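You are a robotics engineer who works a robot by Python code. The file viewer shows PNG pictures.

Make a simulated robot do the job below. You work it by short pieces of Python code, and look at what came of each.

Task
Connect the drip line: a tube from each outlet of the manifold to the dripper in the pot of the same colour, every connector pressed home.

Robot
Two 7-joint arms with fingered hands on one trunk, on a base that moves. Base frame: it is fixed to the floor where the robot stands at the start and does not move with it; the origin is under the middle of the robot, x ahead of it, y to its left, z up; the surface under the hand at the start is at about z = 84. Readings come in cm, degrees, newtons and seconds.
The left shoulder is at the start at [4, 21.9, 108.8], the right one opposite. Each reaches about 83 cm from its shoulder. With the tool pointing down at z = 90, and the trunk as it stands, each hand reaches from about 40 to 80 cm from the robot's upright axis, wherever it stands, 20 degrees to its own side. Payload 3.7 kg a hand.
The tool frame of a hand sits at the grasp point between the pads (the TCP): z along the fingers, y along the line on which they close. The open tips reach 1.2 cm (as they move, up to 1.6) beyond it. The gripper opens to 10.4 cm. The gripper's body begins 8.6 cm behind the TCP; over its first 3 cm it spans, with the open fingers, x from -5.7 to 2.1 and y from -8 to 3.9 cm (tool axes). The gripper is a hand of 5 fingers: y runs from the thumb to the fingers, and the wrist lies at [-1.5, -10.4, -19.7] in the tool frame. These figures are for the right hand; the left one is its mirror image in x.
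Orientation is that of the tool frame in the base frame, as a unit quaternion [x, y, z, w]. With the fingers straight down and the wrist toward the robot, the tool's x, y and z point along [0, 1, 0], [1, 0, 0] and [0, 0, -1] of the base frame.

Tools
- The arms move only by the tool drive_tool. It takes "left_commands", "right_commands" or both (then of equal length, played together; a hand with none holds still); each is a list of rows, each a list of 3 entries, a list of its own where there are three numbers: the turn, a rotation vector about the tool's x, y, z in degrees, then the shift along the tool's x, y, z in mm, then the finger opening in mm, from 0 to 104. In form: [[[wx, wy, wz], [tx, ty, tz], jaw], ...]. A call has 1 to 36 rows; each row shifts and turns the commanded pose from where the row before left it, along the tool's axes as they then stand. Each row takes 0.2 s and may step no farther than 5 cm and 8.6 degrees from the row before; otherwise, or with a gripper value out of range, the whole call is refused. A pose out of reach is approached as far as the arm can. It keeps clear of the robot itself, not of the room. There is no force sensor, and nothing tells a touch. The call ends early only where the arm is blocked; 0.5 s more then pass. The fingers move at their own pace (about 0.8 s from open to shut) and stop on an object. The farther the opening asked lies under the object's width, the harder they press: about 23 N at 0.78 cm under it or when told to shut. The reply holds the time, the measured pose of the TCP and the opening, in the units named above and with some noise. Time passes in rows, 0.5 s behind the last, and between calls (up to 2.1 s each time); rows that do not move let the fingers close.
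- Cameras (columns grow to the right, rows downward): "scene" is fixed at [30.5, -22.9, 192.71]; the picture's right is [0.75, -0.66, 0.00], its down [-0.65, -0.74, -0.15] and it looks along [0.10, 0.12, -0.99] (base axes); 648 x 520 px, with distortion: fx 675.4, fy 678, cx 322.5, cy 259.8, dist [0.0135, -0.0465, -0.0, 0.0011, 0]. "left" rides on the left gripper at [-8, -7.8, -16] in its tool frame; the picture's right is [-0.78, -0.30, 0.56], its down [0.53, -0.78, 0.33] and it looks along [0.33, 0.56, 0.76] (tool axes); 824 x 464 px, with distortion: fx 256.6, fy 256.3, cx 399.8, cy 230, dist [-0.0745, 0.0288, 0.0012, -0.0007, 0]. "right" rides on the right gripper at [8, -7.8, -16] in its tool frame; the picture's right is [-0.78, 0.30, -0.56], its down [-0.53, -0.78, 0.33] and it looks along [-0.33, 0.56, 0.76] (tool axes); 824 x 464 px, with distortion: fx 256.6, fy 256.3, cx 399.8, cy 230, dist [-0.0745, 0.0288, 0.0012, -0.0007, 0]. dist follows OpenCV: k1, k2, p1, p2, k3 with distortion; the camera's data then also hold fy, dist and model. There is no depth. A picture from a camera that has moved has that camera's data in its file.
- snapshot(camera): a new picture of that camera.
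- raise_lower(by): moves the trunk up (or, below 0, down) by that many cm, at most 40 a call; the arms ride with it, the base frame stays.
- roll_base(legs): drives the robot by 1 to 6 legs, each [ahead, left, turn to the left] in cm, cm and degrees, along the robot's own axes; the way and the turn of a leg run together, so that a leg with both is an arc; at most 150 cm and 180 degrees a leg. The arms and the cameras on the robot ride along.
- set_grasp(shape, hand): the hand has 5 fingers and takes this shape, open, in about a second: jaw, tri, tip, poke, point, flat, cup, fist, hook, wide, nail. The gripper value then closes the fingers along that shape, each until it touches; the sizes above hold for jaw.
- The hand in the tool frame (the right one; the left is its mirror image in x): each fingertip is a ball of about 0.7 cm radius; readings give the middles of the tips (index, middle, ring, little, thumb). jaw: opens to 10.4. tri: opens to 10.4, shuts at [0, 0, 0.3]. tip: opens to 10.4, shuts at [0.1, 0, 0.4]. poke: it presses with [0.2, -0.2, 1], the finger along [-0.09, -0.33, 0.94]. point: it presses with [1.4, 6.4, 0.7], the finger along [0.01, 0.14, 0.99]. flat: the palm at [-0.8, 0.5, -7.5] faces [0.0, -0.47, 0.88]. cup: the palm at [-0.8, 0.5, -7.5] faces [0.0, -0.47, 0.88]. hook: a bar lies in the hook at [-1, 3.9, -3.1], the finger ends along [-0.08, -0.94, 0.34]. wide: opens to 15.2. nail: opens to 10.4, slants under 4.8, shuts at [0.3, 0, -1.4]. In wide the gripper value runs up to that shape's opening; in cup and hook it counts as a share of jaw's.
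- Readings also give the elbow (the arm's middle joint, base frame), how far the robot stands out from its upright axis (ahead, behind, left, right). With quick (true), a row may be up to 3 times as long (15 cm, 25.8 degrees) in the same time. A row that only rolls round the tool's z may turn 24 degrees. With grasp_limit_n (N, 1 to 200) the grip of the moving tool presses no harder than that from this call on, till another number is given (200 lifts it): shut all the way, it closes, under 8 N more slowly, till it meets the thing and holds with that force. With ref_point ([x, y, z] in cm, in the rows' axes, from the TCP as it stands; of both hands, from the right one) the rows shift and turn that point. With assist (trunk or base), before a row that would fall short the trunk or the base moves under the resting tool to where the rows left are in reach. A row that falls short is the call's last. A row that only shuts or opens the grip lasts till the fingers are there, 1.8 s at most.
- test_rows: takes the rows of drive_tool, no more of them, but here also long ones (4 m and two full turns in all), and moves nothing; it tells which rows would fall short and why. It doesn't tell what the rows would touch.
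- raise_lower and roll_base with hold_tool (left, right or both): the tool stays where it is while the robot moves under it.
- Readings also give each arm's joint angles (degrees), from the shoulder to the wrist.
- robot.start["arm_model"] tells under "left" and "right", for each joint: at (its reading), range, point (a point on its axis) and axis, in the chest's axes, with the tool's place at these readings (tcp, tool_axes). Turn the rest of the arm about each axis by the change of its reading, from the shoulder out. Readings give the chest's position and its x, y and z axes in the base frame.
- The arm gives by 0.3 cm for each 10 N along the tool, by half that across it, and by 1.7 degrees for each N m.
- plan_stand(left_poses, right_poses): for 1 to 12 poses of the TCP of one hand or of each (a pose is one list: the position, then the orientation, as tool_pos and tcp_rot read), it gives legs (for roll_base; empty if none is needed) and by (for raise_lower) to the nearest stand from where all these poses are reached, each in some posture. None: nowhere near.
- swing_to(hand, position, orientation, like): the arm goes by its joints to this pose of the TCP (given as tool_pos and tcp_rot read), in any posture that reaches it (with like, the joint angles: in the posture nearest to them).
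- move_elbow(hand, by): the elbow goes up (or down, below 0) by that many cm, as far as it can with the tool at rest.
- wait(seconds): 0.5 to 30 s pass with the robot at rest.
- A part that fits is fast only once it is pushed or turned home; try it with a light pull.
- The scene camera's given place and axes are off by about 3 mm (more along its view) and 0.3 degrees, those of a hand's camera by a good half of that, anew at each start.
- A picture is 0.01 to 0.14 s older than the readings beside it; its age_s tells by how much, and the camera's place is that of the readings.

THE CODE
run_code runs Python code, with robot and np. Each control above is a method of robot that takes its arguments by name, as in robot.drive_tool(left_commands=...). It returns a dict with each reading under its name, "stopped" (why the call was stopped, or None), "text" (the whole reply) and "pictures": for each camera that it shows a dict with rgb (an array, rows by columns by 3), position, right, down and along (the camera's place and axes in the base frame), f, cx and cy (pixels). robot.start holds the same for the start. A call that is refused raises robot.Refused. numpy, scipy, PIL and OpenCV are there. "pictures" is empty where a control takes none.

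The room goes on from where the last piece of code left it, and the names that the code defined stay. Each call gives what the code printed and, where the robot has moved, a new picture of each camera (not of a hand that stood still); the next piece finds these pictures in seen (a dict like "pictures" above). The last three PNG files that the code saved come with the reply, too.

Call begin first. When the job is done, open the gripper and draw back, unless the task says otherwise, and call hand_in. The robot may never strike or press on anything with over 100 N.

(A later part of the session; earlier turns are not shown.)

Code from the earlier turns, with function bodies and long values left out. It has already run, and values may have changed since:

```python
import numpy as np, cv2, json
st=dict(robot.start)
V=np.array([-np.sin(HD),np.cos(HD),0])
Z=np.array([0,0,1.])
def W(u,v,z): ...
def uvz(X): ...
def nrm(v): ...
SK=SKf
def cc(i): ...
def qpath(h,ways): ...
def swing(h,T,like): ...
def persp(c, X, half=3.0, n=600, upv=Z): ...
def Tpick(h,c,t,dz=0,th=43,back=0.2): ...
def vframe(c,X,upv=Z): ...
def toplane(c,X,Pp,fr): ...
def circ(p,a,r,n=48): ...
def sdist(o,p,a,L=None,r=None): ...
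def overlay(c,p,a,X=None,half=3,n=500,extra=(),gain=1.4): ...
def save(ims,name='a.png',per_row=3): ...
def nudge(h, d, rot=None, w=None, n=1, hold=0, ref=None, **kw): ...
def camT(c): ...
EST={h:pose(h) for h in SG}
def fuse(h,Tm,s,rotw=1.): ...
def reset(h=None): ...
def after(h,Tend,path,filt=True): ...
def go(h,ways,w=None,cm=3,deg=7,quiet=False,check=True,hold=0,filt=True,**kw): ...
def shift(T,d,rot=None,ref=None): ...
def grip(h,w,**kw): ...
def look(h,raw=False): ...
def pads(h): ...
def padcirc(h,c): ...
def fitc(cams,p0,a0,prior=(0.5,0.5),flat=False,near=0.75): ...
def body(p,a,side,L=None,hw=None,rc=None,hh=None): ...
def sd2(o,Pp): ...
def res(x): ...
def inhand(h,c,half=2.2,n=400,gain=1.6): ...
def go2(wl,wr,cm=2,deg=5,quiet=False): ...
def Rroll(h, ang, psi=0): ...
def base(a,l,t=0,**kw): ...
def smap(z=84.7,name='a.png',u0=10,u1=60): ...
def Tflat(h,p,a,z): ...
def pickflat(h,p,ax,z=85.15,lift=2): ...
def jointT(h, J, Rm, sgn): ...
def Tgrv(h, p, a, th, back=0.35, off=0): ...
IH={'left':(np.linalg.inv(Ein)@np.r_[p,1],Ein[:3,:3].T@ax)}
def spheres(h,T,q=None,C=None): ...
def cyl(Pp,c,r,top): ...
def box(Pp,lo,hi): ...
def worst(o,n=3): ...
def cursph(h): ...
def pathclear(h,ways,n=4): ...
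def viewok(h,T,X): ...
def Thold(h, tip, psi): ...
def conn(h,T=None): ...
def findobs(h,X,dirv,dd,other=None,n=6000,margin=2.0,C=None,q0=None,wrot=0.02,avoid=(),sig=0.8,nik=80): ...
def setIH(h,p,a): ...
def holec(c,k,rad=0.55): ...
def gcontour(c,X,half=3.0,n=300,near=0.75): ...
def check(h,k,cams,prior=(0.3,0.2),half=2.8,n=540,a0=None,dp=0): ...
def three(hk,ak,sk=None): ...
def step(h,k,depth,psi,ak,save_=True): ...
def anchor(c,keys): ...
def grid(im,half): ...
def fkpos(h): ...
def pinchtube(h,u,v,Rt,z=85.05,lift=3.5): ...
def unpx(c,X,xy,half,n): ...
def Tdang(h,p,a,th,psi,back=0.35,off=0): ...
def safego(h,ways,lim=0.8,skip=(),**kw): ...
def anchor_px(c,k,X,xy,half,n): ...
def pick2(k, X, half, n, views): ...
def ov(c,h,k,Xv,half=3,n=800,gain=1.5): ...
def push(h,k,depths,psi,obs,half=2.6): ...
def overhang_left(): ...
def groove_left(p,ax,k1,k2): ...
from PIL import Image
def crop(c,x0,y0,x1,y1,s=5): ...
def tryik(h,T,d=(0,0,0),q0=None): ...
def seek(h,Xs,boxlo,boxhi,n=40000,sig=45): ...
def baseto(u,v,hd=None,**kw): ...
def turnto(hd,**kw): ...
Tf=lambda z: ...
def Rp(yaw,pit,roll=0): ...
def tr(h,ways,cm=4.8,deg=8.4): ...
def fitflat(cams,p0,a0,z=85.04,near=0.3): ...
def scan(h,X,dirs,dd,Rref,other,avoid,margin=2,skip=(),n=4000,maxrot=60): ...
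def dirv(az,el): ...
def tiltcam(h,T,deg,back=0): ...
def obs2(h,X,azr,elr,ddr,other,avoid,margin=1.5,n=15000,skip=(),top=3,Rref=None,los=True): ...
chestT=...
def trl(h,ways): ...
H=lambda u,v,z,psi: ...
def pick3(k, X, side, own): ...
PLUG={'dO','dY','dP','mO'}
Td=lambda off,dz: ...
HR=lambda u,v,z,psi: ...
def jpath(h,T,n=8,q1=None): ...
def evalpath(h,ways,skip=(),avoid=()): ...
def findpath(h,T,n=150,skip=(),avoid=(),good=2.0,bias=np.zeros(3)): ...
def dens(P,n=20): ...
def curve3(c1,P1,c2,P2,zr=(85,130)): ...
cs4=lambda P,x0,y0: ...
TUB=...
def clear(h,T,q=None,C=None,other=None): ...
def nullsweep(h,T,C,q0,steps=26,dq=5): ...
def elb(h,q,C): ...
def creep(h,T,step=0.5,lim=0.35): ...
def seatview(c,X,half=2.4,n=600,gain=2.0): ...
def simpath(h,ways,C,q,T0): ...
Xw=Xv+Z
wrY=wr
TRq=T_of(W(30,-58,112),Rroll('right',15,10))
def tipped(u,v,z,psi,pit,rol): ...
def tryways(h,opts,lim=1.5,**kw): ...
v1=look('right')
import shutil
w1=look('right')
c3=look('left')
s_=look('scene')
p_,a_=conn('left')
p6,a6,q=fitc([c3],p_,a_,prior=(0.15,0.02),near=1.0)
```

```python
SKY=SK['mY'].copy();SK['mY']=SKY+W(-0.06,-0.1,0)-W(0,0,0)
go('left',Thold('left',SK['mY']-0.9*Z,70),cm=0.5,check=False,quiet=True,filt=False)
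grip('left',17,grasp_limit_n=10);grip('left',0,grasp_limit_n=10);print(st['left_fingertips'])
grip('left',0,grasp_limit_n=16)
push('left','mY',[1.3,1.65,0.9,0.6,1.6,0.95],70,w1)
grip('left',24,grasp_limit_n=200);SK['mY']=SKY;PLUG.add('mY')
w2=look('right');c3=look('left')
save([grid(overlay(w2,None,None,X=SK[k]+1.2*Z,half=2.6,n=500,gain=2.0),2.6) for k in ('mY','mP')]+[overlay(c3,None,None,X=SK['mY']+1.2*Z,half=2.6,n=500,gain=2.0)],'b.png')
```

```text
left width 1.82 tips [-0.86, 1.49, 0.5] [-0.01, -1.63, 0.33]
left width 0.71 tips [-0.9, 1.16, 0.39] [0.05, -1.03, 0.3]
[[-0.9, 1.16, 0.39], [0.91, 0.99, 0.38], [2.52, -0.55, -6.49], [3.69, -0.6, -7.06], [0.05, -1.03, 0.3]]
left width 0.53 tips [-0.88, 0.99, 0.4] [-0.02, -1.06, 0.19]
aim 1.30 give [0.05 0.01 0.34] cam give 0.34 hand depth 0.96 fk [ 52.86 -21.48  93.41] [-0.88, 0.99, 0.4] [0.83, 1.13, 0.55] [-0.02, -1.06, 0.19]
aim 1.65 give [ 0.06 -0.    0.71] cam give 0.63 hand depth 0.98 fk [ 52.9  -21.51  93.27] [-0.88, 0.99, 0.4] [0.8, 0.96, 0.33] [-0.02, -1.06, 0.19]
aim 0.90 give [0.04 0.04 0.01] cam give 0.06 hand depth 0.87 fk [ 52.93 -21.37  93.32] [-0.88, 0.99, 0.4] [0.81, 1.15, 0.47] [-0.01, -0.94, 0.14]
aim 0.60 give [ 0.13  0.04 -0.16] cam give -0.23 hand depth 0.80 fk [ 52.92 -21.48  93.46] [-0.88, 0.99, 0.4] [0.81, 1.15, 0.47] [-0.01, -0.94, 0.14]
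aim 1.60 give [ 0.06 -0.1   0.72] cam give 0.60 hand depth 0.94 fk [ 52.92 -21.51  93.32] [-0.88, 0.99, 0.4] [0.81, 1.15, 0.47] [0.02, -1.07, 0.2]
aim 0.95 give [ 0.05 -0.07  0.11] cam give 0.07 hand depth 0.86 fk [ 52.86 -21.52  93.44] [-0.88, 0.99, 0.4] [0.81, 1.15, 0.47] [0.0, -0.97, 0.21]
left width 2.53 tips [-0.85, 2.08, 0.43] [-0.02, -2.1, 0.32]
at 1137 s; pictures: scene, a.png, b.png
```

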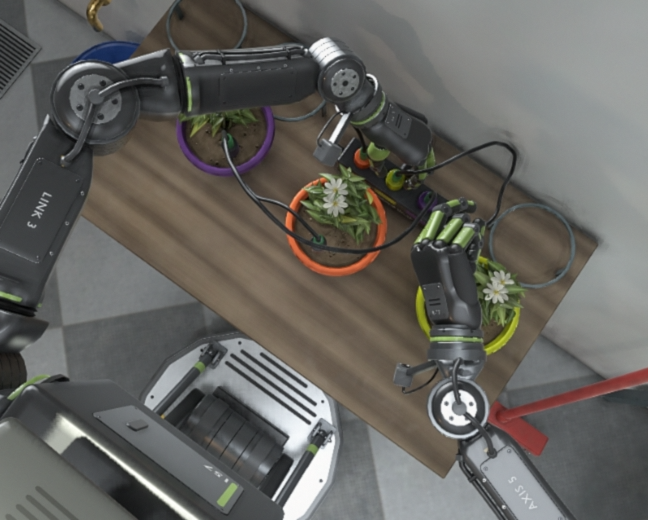

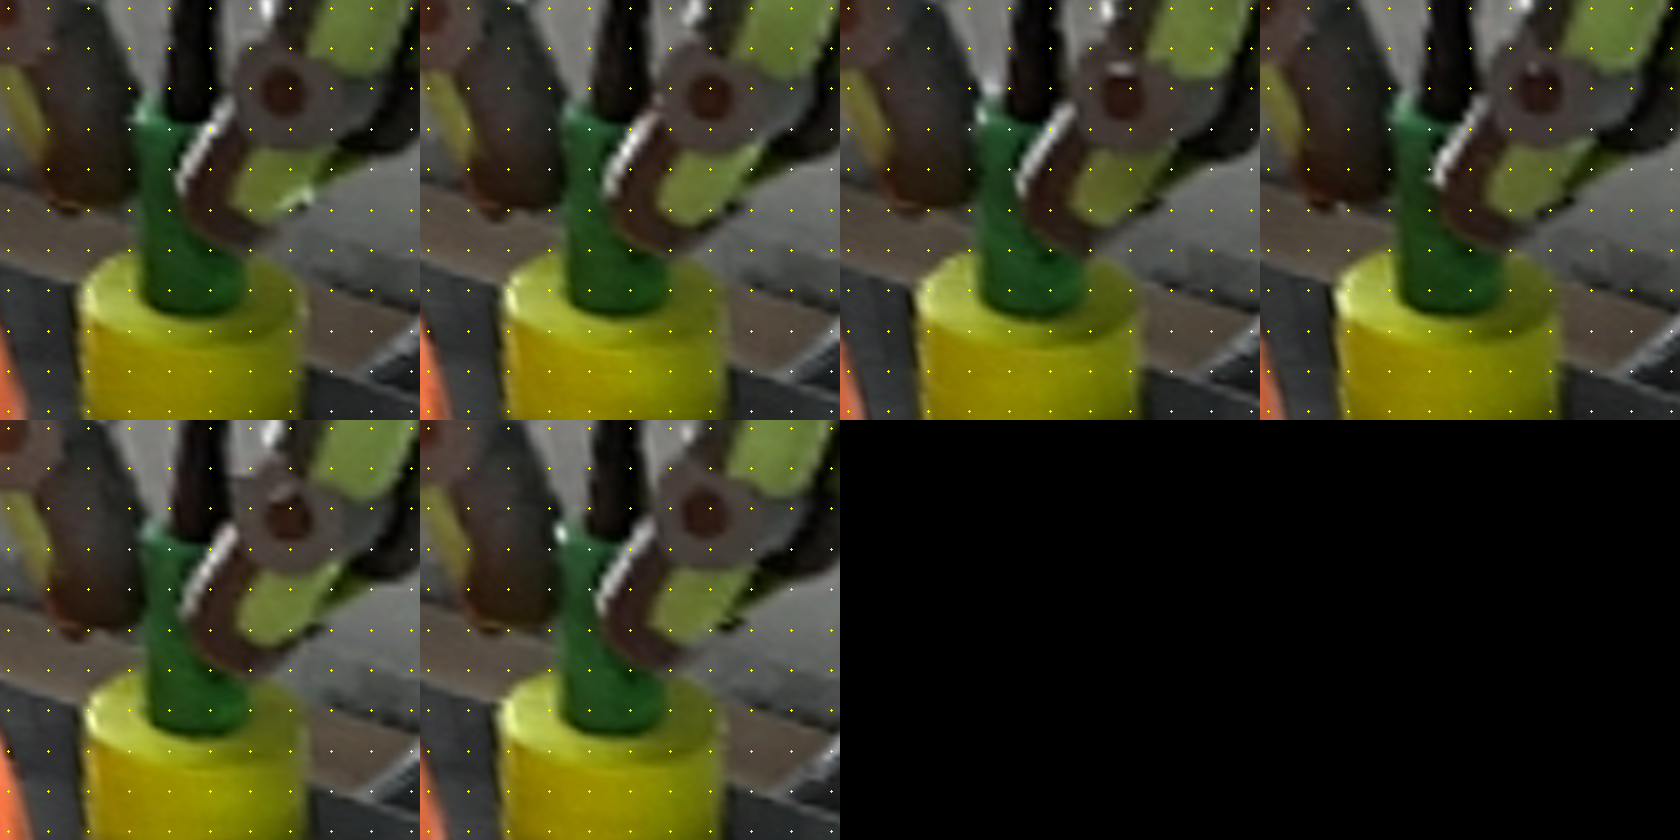

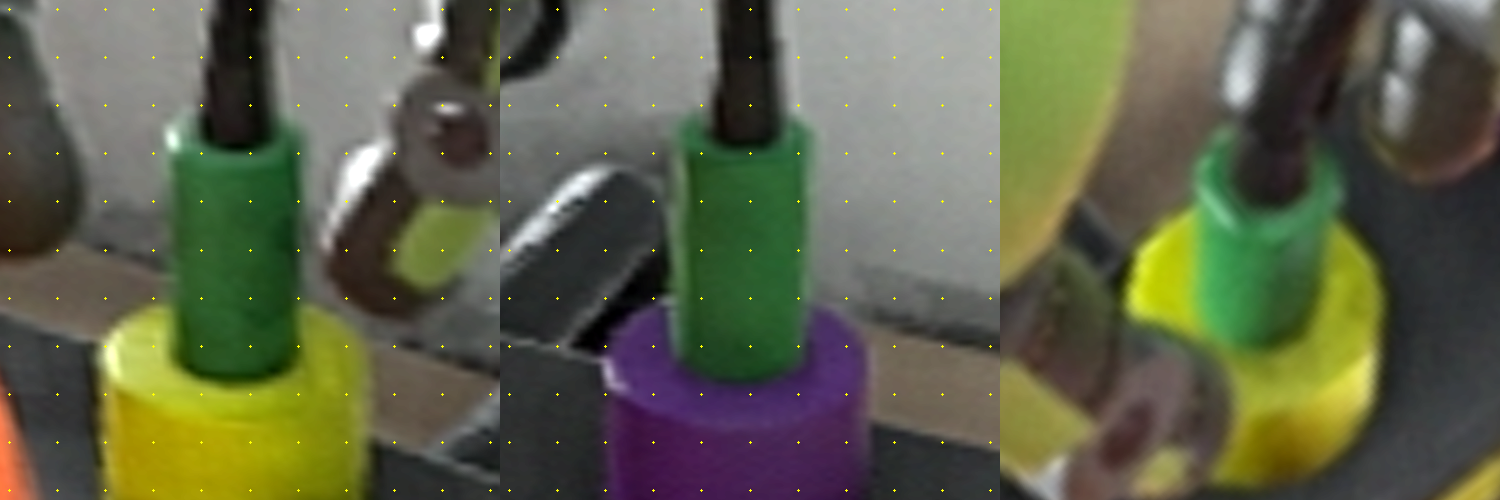

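```python
s_=look('scene')
Image.fromarray(crop(w2,40,60,440,400,4)).save('a.png');Image.fromarray(crop(s_,330,70,560,280,5)).save('b.png')
```

```text
at 1137 s; pictures: a.png, b.png
```

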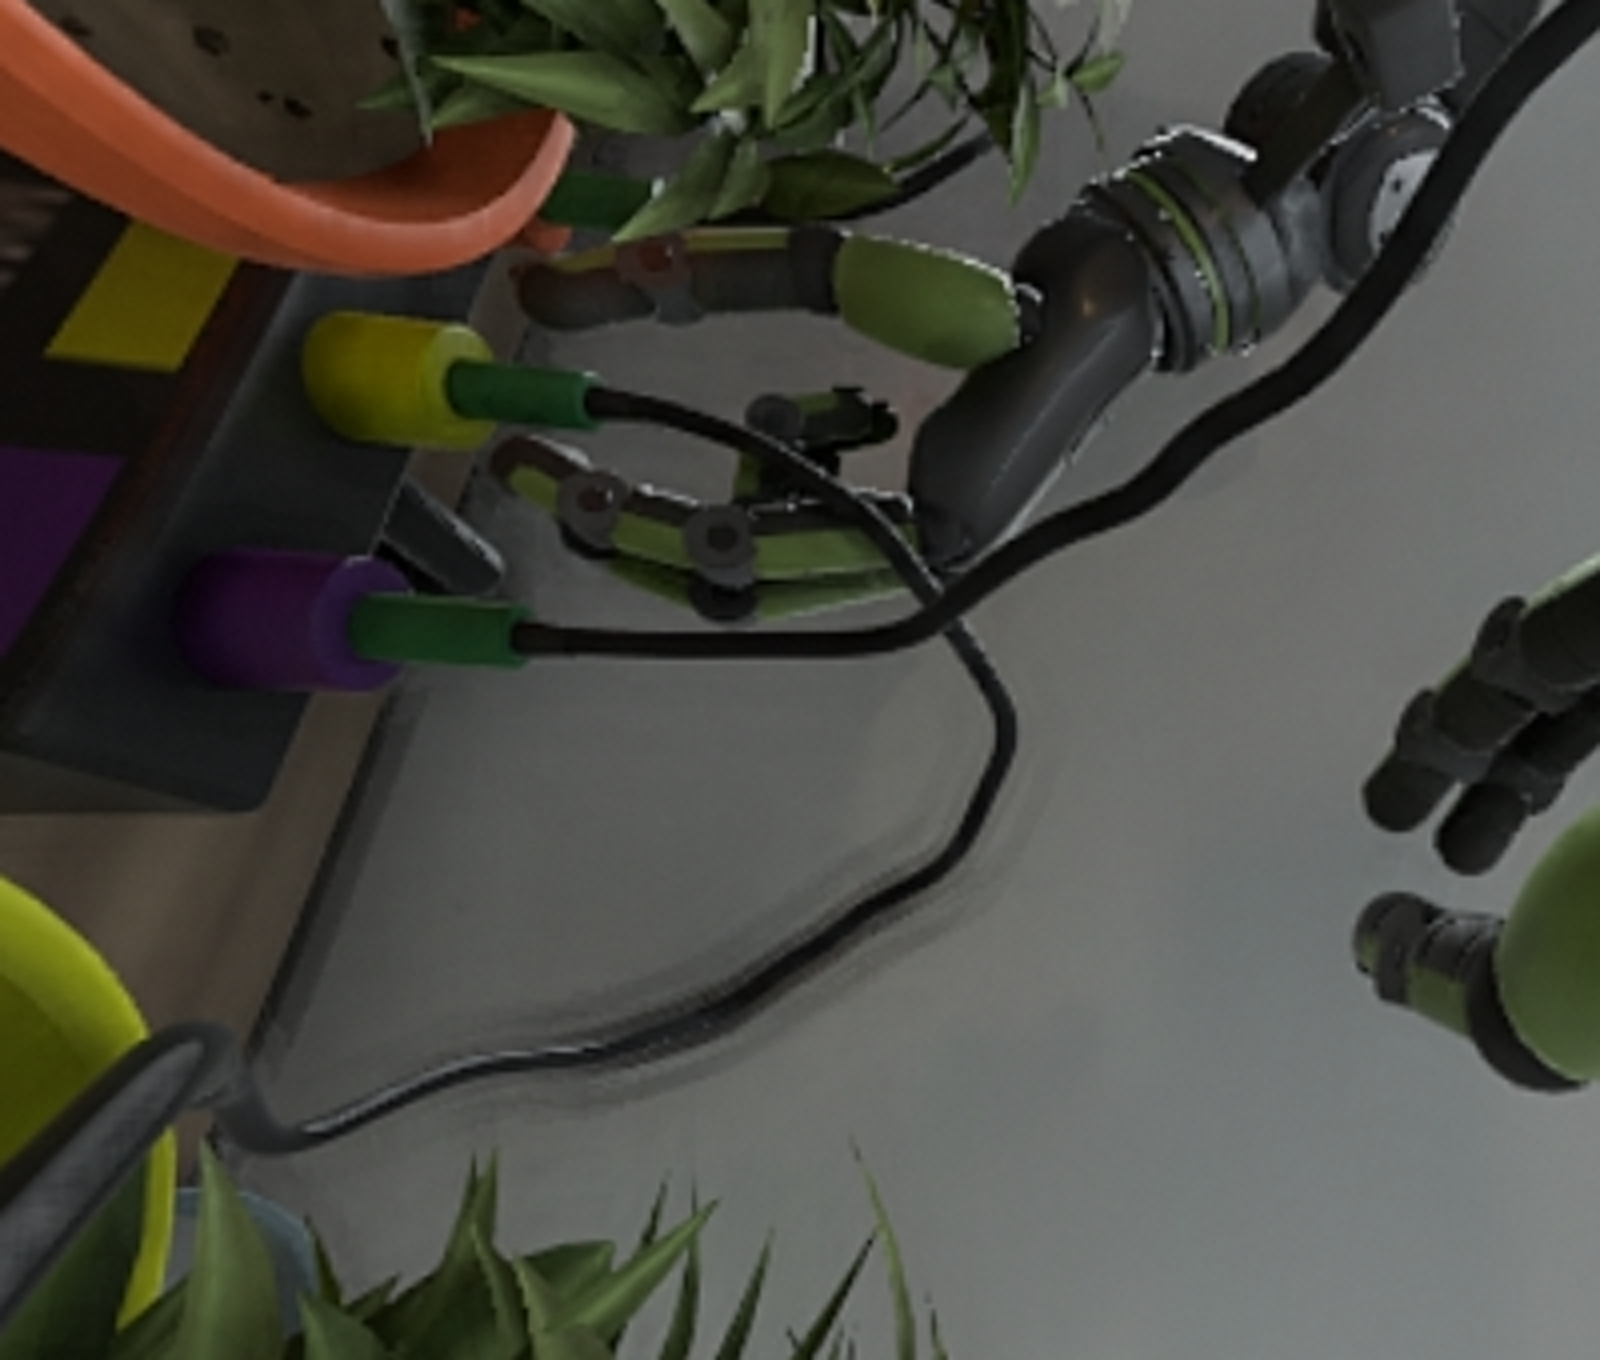

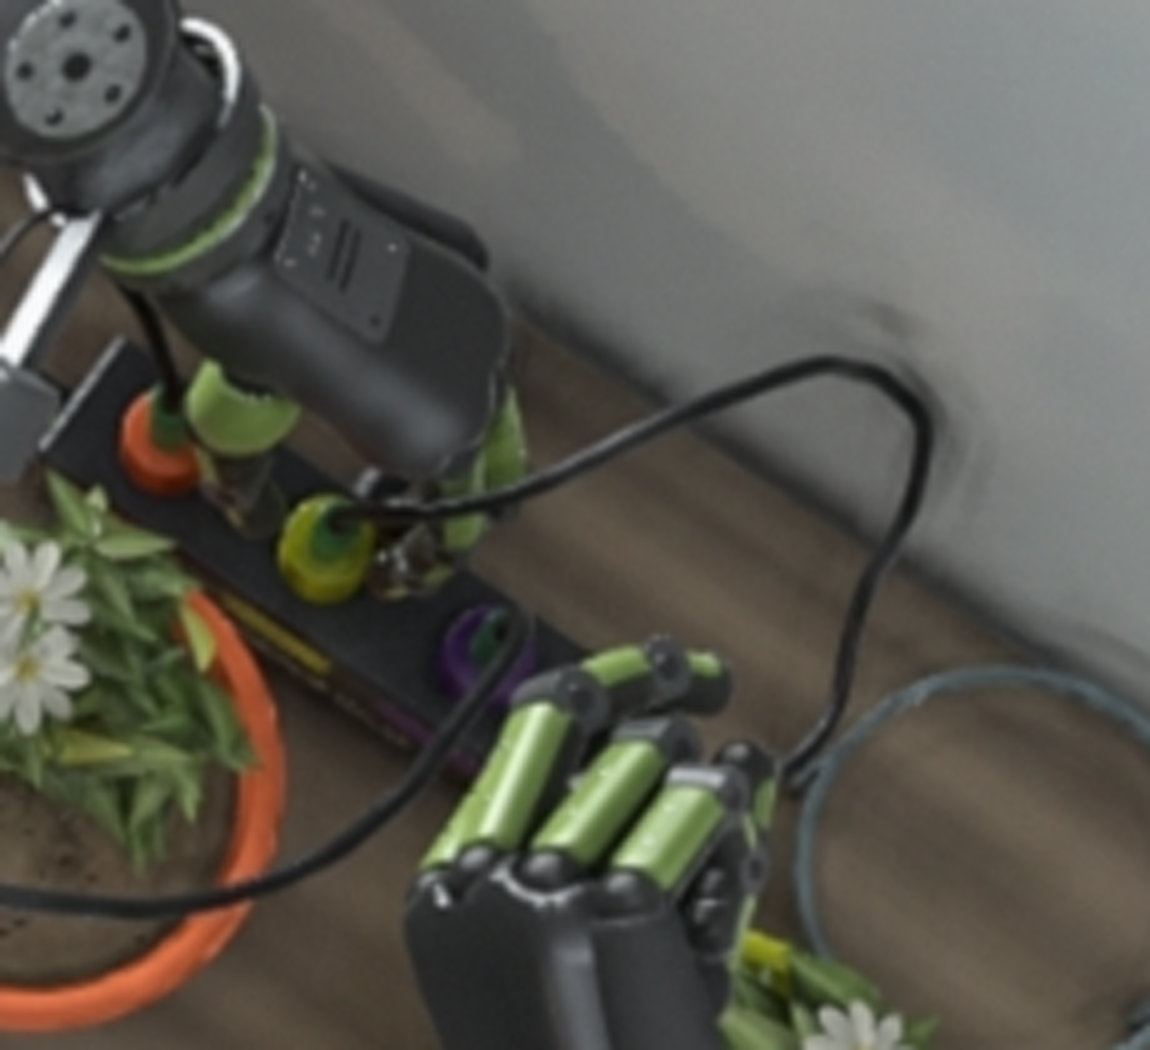

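```python
csn=lambda P,x0,y0,s:[((x+.5)/s-.5+x0,(y+.5)/s-.5+y0) for x,y in P]
TY=curve3(w2,csn([(590,400),(660,410),(740,438),(820,482),(890,540),(950,620),(995,690),(1005,740),(975,820),(935,875),(850,925),(740,1000),(620,1048),(480,1070),(380,1110),(300,1140)],40,60,4),s_,csn([(335,515),(380,512),(440,510),(510,495),(590,458),(680,415),(770,378),(830,365),(880,375),(922,415),(920,480),(895,540),(862,600),(845,670),(832,725),(790,778)],330,70,5))
print(TY[::6].round(1))
TUB['tY']=dens([tuple(x[:3]) for x in TY[::4]]+[(50,-35.5,94),(44,-36,98),(38.4,-41,102)],3)
T0=EST['left'].copy();xs=nrm(T0[:3,0]*[1,1,0]);print(uvz(xs))
wo=[shift(T0,1.6*xs+0.5*Z),shift(T0,3.0*xs+1.0*Z+0.3*V),shift(T0,3.0*xs+4*Z+2.2*V),shift(T0,2.5*xs+11*Z+5*V),shift(T0,0*xs+20*Z+8*V)]
simpath('left',wo,chestT(),np.array(st['left_joint angles']),T0);print(trl('left',wo))
for T in wo: o=clear('left',T);print({k:round(o[k],1) for k in ('tY','tO','tP','plugmY','plugmO','plugmP','wall')})
```

```text
[[ 53.1 -21.4  93.6   0.1]
 [ 52.7 -21.7  95.3   0. ]
 [ 52.6 -22.4  97.2   0. ]
 [ 52.7 -23.3  99.    0. ]
 [ 53.1 -24.6 100.7   0.1]
 [ 54.3 -26.  102.    0. ]
 [ 55.9 -27.1 103.    0. ]
 [ 57.4 -28.  103.2   0. ]
 [ 60.3 -29.5 102.3   0. ]
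 [ 62.3 -30.7 101.    0.1]
 [ 64.  -31.8  98.5   0. ]
 [ 65.2 -33.9  95.4   0. ]
 [ 64.3 -35.3  92.9   0. ]
 [ 61.6 -35.9  91.    0. ]
 [ 59.3 -36.7  90.5   0. ]
 [ 55.9 -37.3  91.3   0. ]]
[0.942 0.334 0.   ]
   [ 54. -21.  94.] True [  88.   15. -109.   53.  139.  -51.  -49.] [ 32.   7. 120.] [('plugmY', -0.1), ('tY', 0.4), ('plugmO', 1.1)]
   [ 56. -20.  94.] True [  88.   13. -107.   47.  140.  -54.  -51.] [ 32.   6. 120.] [('plugmY', 0.7), ('tY', 1.2), ('tO', 1.5)]
   [ 56. -18.  97.] True [  91.   17. -107.   50.  140.  -56.  -50.] [ 32.   8. 122.] [('plugmY', 0.9), ('tO', 1.3), ('tY', 1.5)]
   [ 55. -16. 104.] True [  99.   21. -107.   55.  141.  -62.  -47.] [ 31.  10. 126.] [('tO', 1.7), ('wall', 2.5), ('tY', 3.1)]
   [ 53. -14. 113.] True [ 109.   27. -106.   62.  142.  -67.  -41.] [ 28.  13. 130.] [('wall', 3.3), ('plO', 5.0), ('tO', 5.3)]
(5, 'every row is in reach')
{'tY': 0.4, 'tO': 1.4, 'tP': 2.9, 'plugmY': -0.1, 'plugmO': 1.1, 'plugmP': 2.5, 'wall': 3.7}
{'tY': 1.2, 'tO': 1.5, 'tP': 4.3, 'plugmY': 0.7, 'plugmO': 1.5, 'plugmP': 3.9, 'wall': 2.4}
{'tY': 2.3, 'tO': 1.4, 'tP': 6.2, 'plugmY': 2.2, 'plugmO': 1.9, 'plugmP': 6.6, 'wall': 2.4}
{'tY': 6.8, 'tO': 4.1, 'tP': 10.7, 'plugmY': 9.2, 'plugmO': 8.4, 'plugmP': 12.5, 'wall': 2.8}
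{'tY': 14.2, 'tO': 11.8, 'tP': 14.5, 'plugmY': 18.2, 'plugmO': 17.1, 'plugmP': 20.8, 'wall': 5.2}
at 1137 s; pictures: scene
```

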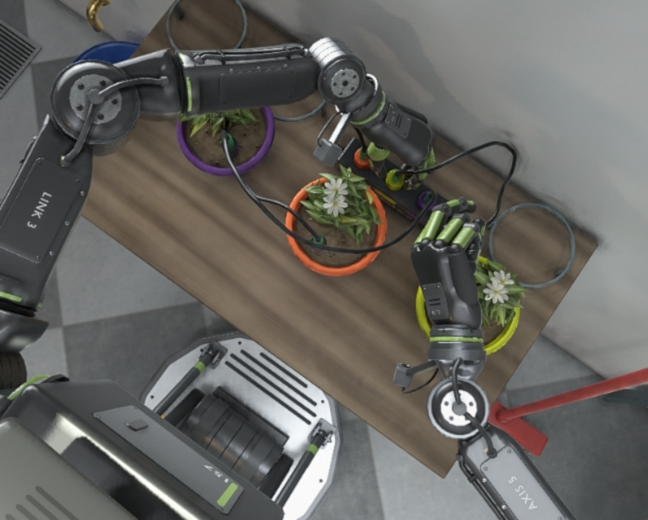

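```python
wo=[shift(T0,1.6*xs+0.5*Z),shift(T0,2.8*xs+1.0*Z+0.3*V),shift(T0,2.8*xs+4*Z+2.2*V),shift(T0,2.3*xs+11*Z+5*V),shift(T0,20*Z+8*V)]
go('left',wo[:3],cm=0.8)
w3=look('right');c3=look('left')
Image.fromarray(crop(w3,40,60,440,400,3)).save('a.png')
```

```text
meas-aim [0.017 0.059 0.128] left uvz [ 55.57  -18.321  97.26 ] w 2.41 q [91.2, 17.6, -106.0, 52.4, 137.9, -56.1, -48.4] elb [ 31.07    8.287 121.77 ]
at 1139 s; pictures: scene, left, a.png
```

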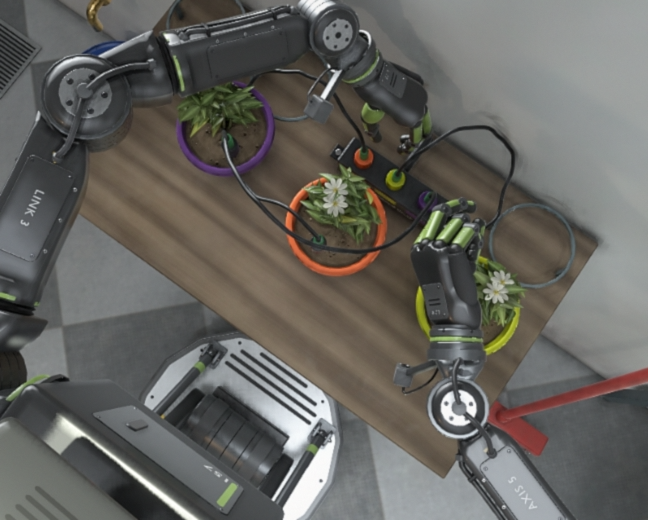

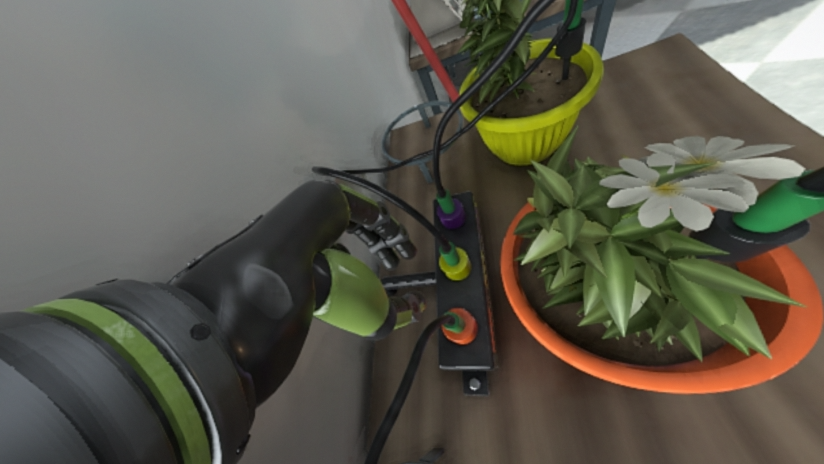

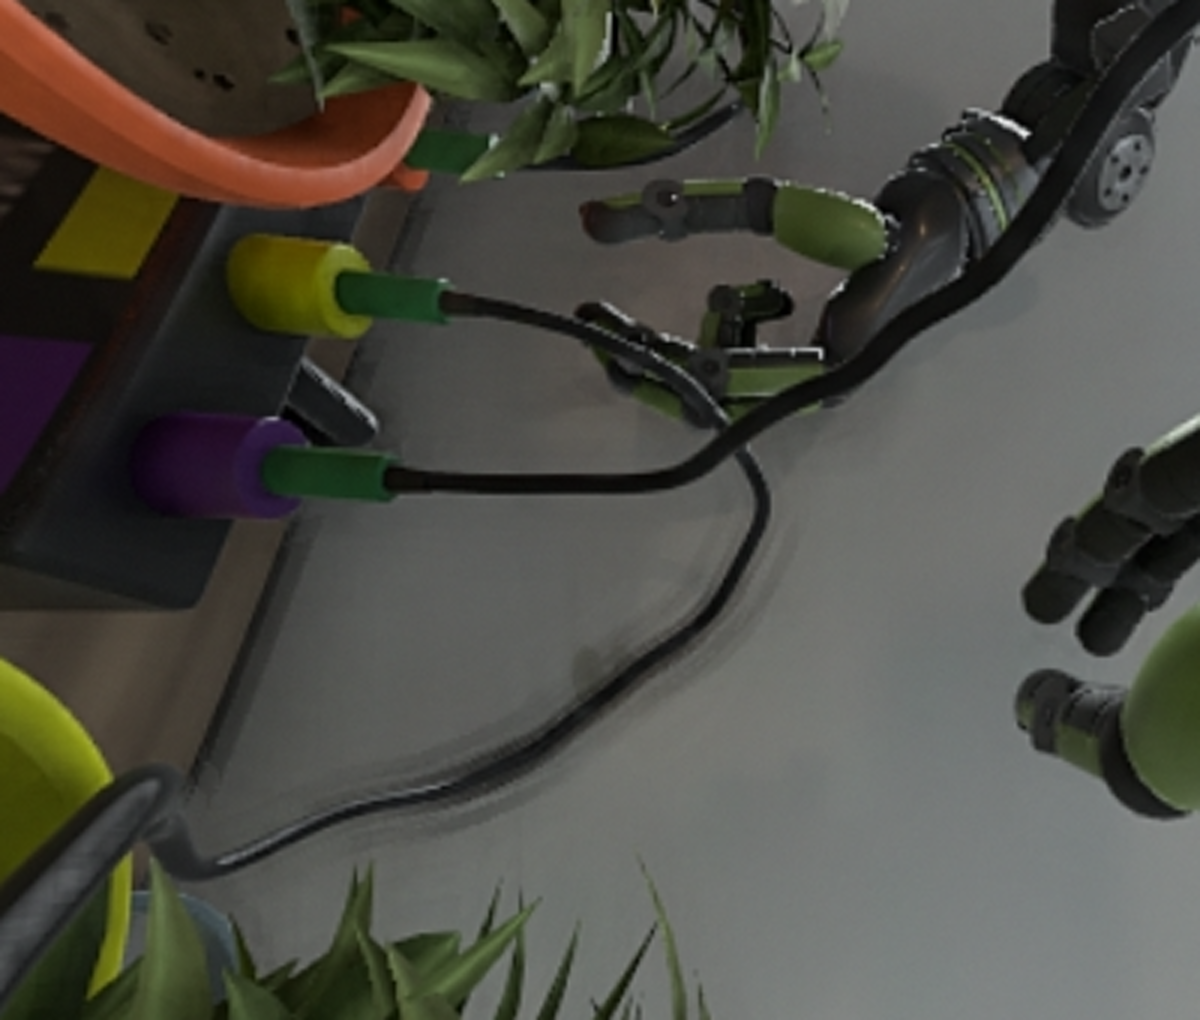

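```python
go('left',wo[3:],cm=1.2)
w3=look('right');c3=look('left')
Image.fromarray(crop(w3,40,40,440,380,3)).save('a.png')
save([overlay(c3,None,None,X=SK[k]+1.2*Z,half=2.6,n=450,gain=1.8) for k in ('mO','mY','mP')],'b.png')
```

```text
meas-aim [-0.18   0.058  0.148] left uvz [ 52.734 -13.457 113.28 ] w 2.41 q [106.8, 27.8, -102.0, 63.0, 137.6, -68.0, -38.2] elb [ 28.304  13.781 130.27 ]
at 1143 s; pictures: scene, left, a.png, b.png
```

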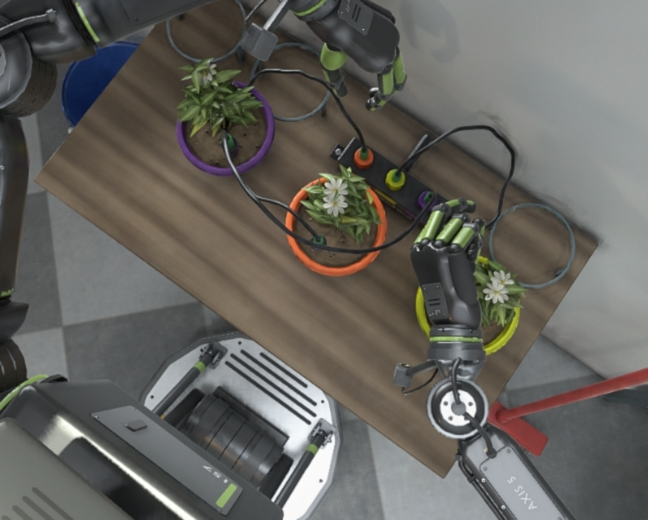

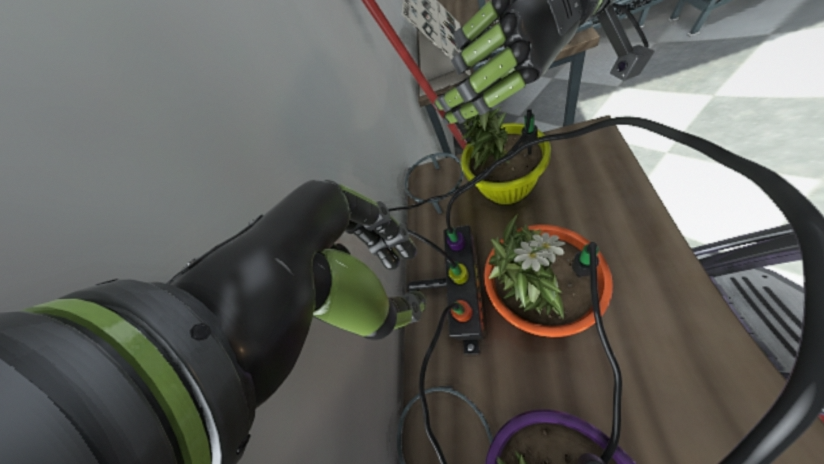

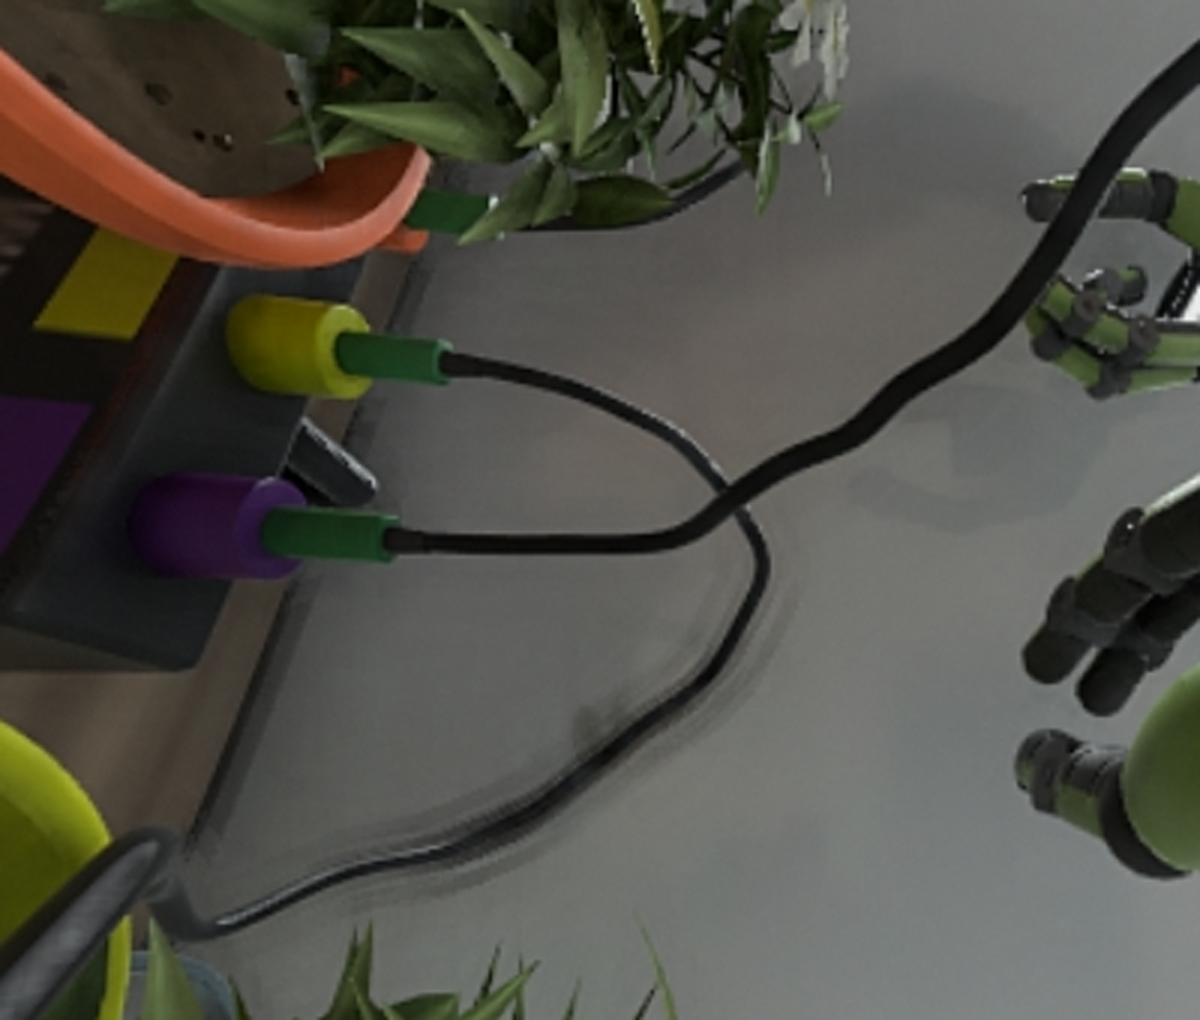

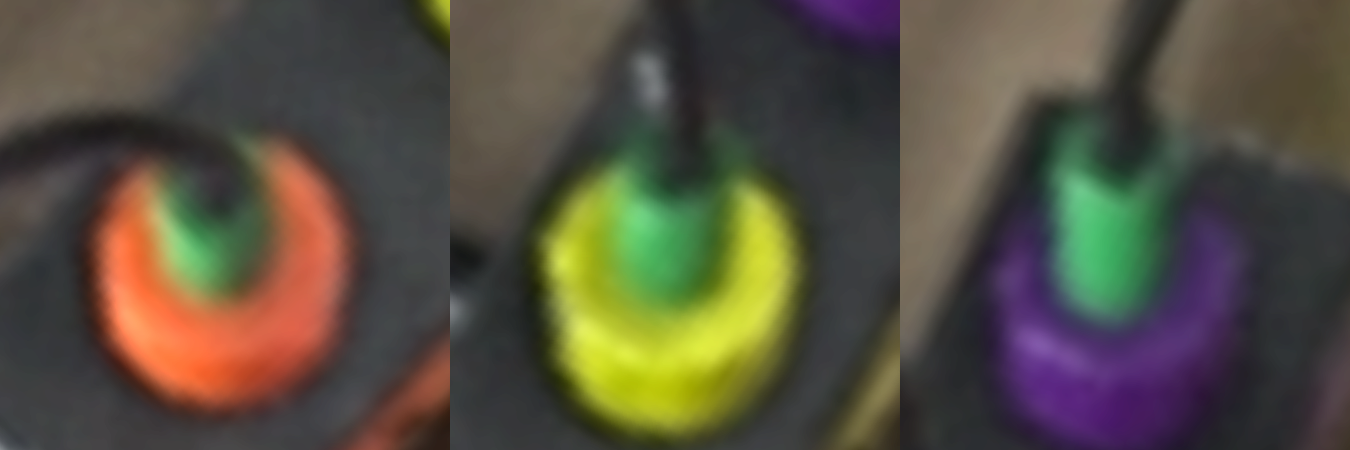

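```python
safego('left',[H(48,-6,122,50),H(36,8,122,30)],lim=2)
safego('right',[shift(EST['right'],W(5.5,-3,3))],lim=2)
w4=look('right')
save([seatview(w4,SK[k]+1.2*Z,half=2.6,n=560) for k in ('mO','mY','mP')],'a.png')
```

```text
True [('wall', 6.0), ('plO', 9.6), ('plP', 12.8), ('tP', 12.8)] [ 145.   76. -111.  106.  120.  -78.    8.]
meas-aim [-0.205  0.061 -0.111] left uvz [ 35.582   8.141 124.78 ] w 2.41 q [143.8, 76.7, -109.0, 106.7, 119.6, -78.1, 8.1] elb [  6.055  30.769 128.82 ]
True [('plY', 3.4), ('tP', 5.3), ('tY', 5.7), ('plugdY', 5.9)] [ 84.  63. -91. 121. -11. -25.  37.]
meas-aim [ 0.082 -0.11   0.144] right uvz [ 53.642 -36.497 115.17 ] w 0.88 q [84.1, 62.9, -89.9, 121.2, -9.6, -25.1, 35.2] elb [ 16.976 -70.807 120.21 ]
el 30.1 d 35.4
el 34.3 d 31.5
el 38.7 d 28.3
at 1148 s; pictures: scene, right, left, a.png
```

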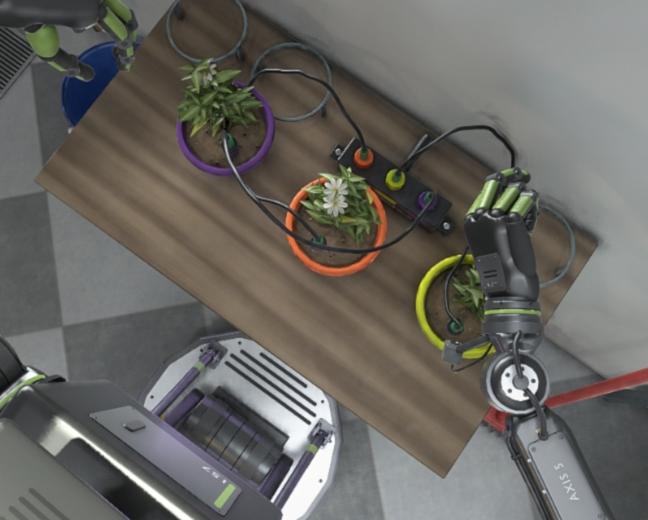

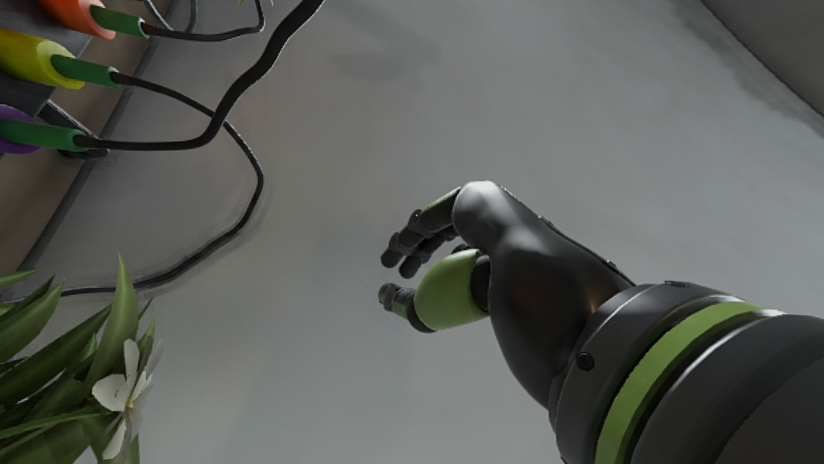

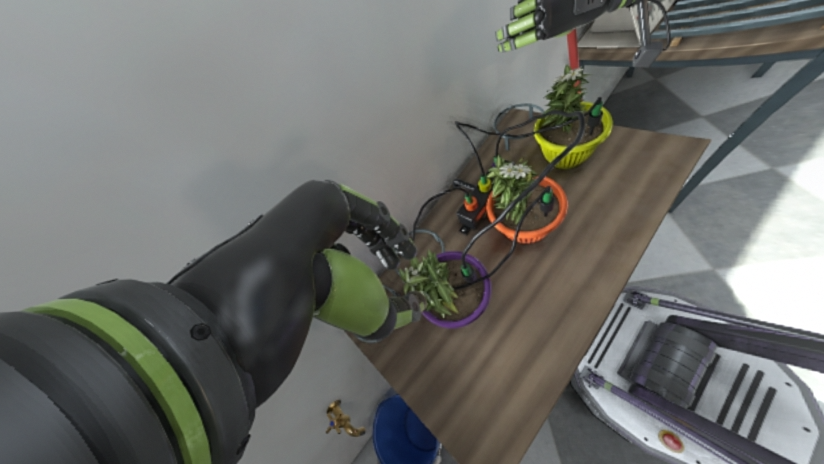

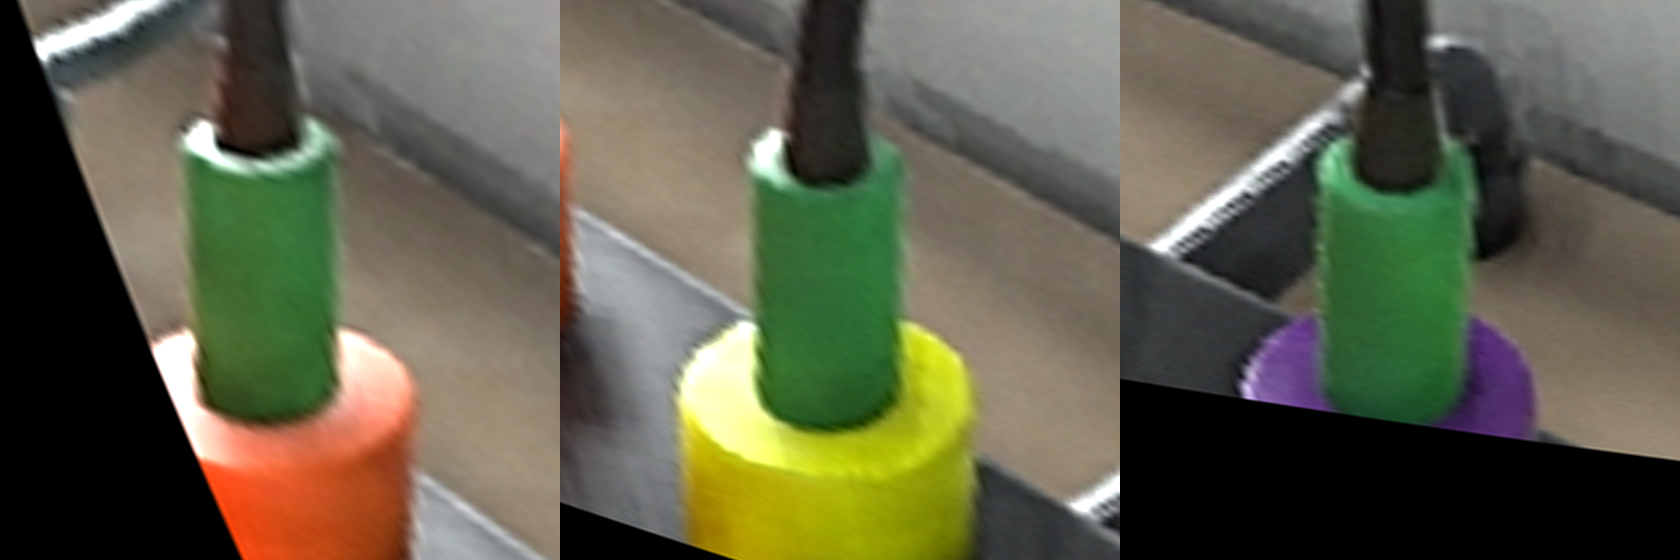

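```python
safego('right',[shift(EST['right'],W(-6,-6,5)),wrY[0],TRq],lim=2)
baseto(-21,-27)
C0=chestT();XP=SK['dP']+0.3*Z
OP=obs2('left',XP,(-15,25),(0,4),(13,18),cursph('right'),[],margin=3,n=9000,Rref=Rp(0,45),los=False)
for T in OP:
    m,wl2=findpath('left',T,n=60,good=3);print(m)
    if m>=2.5: break
go('left',wl2,w=10);pP=look('left')
save([seatview(pP,SK['dP']+1.0*Z,half=2.4,n=720)])
```

```text
True [('plY', 5.0), ('tY', 7.3), ('plugdY', 7.5), ('dY', 10.5)] [125. 106. -99. 125. 102. -76.  18.]
meas-aim [ 0.137 -0.085  0.04 ] right uvz [ 30.137 -58.085 112.04 ] w 0.88 q [123.2, 104.6, -96.7, 124.9, 102.3, -76.2, 18.6] elb [ -4.111 -74.914 117.82 ]
chest [-21.177 -26.936 121.3  ] [-14.15, -31.4, 13.9]
az -3 el 2 d 13 tcp [38.4 15.5 95.2] cam [27.6 -0.4 99.1] z [ 0.68  0.4  -0.61] y [0.52 0.34 0.79] [630.  80.] [('potP', 4.4), ('plP', 4.8), ('tO', 7.8)] [  90.   51. -136.   96.  -13.  -81.  137.]
az 1 el 2 d 13 tcp [39.3 15.3 94.2] cam [27.5  0.5 99.1] z [ 0.74  0.29 -0.6 ] y [0.48 0.4  0.78] [650.  99.] [('potP', 3.9), ('plP', 4.5), ('table', 7.7)] [  89.   51. -137.   93.  -17.  -78.  148.]
az -1 el 2 d 14 tcp [37.9 15.2 93.3] cam [27.1 -0.  99. ] z [ 0.7   0.31 -0.64] y [0.48 0.45 0.75] [649.  82.] [('potP', 4.5), ('plP', 5.1), ('table', 6.8)] [  89.   50. -138.   96.  -12.  -80.  148.]
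242 cands
4.387876979620037
meas-aim [ 0.486  0.126 -0.193] left uvz [38.875 15.586 95.03 ] w 0.92 q [81.3, 55.8, -121.4, 96.1, -18.5, -78.8, 129.3] elb [  1.538  20.39  117.19 ]
el -1.8 d 12.8
at 1159 s; pictures: scene, right, left, a.png
```

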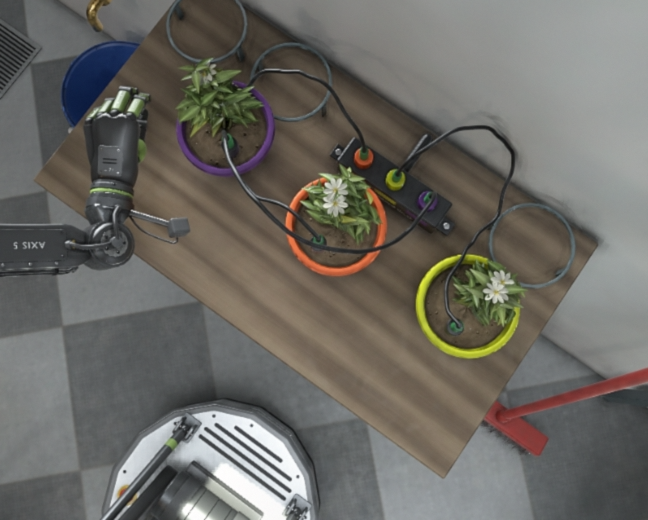

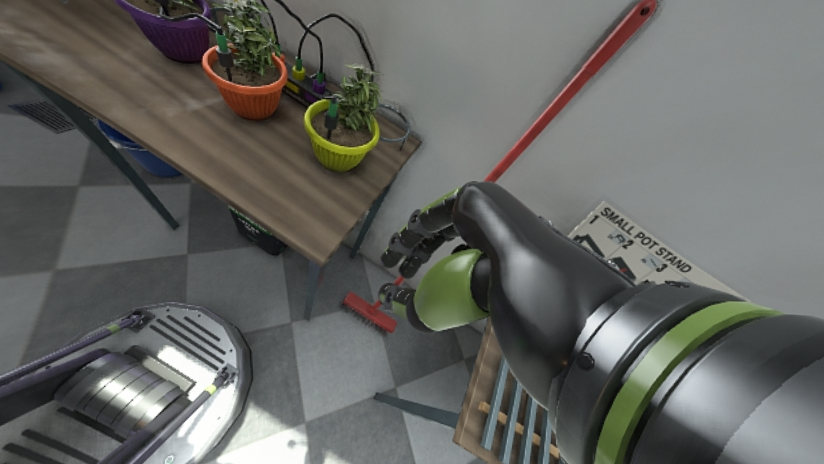

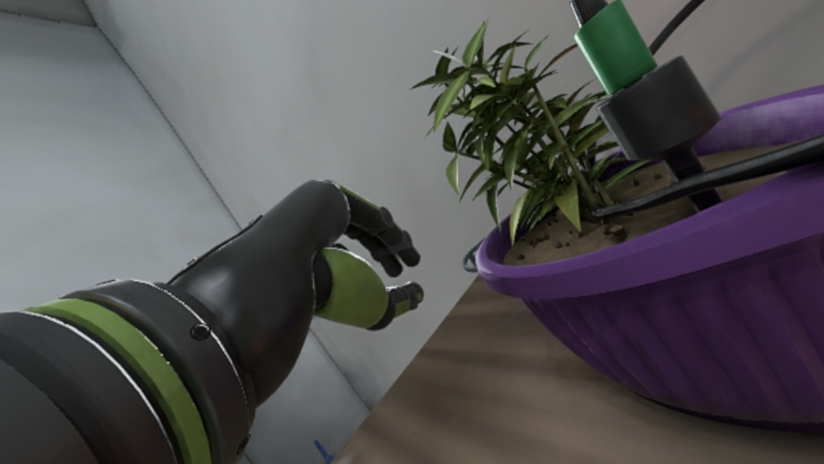

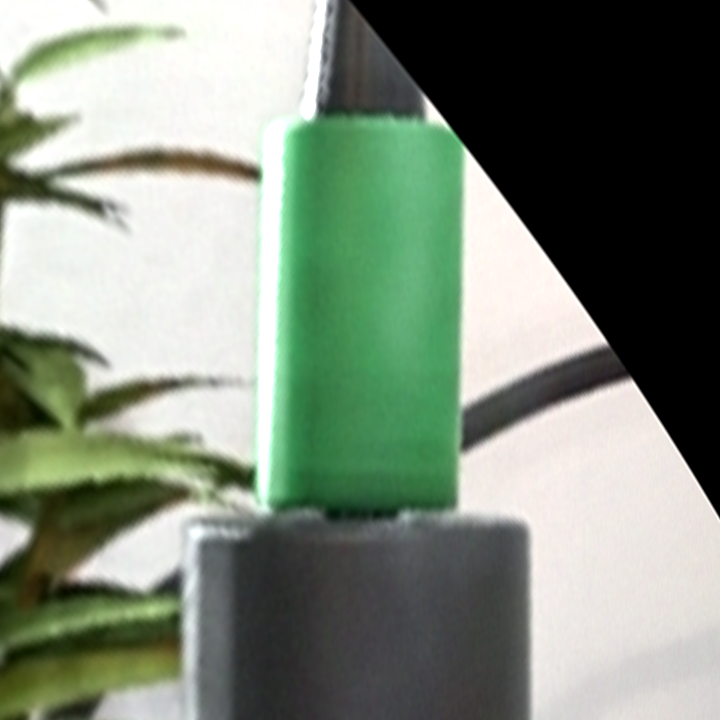

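```python
OPp=EST['left'].copy()
safego('left',[shift(OPp,W(-10,2,4))],lim=2)
TUB['tY']=dens([(53.1,-21.6,94),(54,-22,99),(58,-24,103),(63,-28,102),(65,-33,96),(61,-36,91),(55,-37,91),(50,-35.5,94),(44,-36,98),(38.4,-41,102)],3)
C0=chestT();OO={}
for k in ('dY','dO'):
    X=SK[k]+0.3*Z
    OO[k]=obs2('right',X,(-30,15),(0,4),(13,20),cursph('left'),[],margin=3,n=12000,Rref=Rp(0,45),los=False)
```

```text
True [('potP', 5.6), ('plP', 5.8), ('tO', 9.2), ('table', 9.3)] [  86.   75. -125.  119.  -25.  -83.  124.]
meas-aim [-0.207 -0.184  0.061] left uvz [28.684 17.434 99.17 ] w 0.92 q [83.0, 74.9, -122.0, 119.2, -26.2, -83.2, 123.3] elb [ -7.927  24.943 119.21 ]
az -25 el 1 d 13 tcp [ 44.7 -53.7  98.1] cam [ 26.6 -46.4  98.7] z [ 0.88  0.04 -0.47] y [0.47 0.01 0.88] [188. 145.] [('potY', 4.8), ('plY', 5.5), ('table', 8.1)] [  77.   49. -117.   89.  -49.  -61.  141.]
az -20 el 1 d 13 tcp [ 42.  -56.3  97.1] cam [ 25.8 -45.5  98.7] z [ 0.83 -0.16 -0.54] y [ 0.54 -0.04  0.84] [162.  85.] [('potY', 6.6), ('plY', 7.8), ('table', 8.9)] [  84.   48. -126.   97.  -32.  -73.  130.]
az -15 el 1 d 13 tcp [ 41.2 -56.5  97.8] cam [ 25.9 -44.5  98.9] z [ 0.84 -0.21 -0.49] y [ 0.48 -0.12  0.87] [139. 108.] [('potY', 6.7), ('plY', 8.3), ('table', 8.3)] [  85.   45. -129.   98.  -29.  -82.  134.]
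2785 cands
az 0 el 3 d 14 tcp [ 38.5 -30.8 100.5] cam [ 23.1 -18.9  99.4] z [ 0.85 -0.28 -0.44] y [0.47 0.03 0.88] [236. 180.] [('potY', 4.4), ('plY', 4.8), ('tP', 4.8)] [  78.   10. -117.   92.  -19. -104.  107.]
az -2 el 2 d 13 tcp [ 39.9 -30.3  99.5] cam [ 23.7 -19.4  99.2] z [ 0.78 -0.32 -0.54] y [0.61 0.2  0.77] [283. 149.] [('potY', 3.7), ('plO', 3.7), ('tP', 4.2)] [  82.   11. -117.   93.  -10.  -94.   97.]
az -2 el 2 d 14 tcp [ 37.4 -32.1 101.7] cam [ 22.7 -19.4  99.3] z [ 0.81 -0.4  -0.42] y [0.51 0.13 0.85] [218. 143.] [('plY', 4.4), ('tP', 4.9), ('potY', 5.2)] [  82.   10. -119.   95.  -14. -108.   99.]
1546 cands
at 1160 s; pictures: scene, left
```

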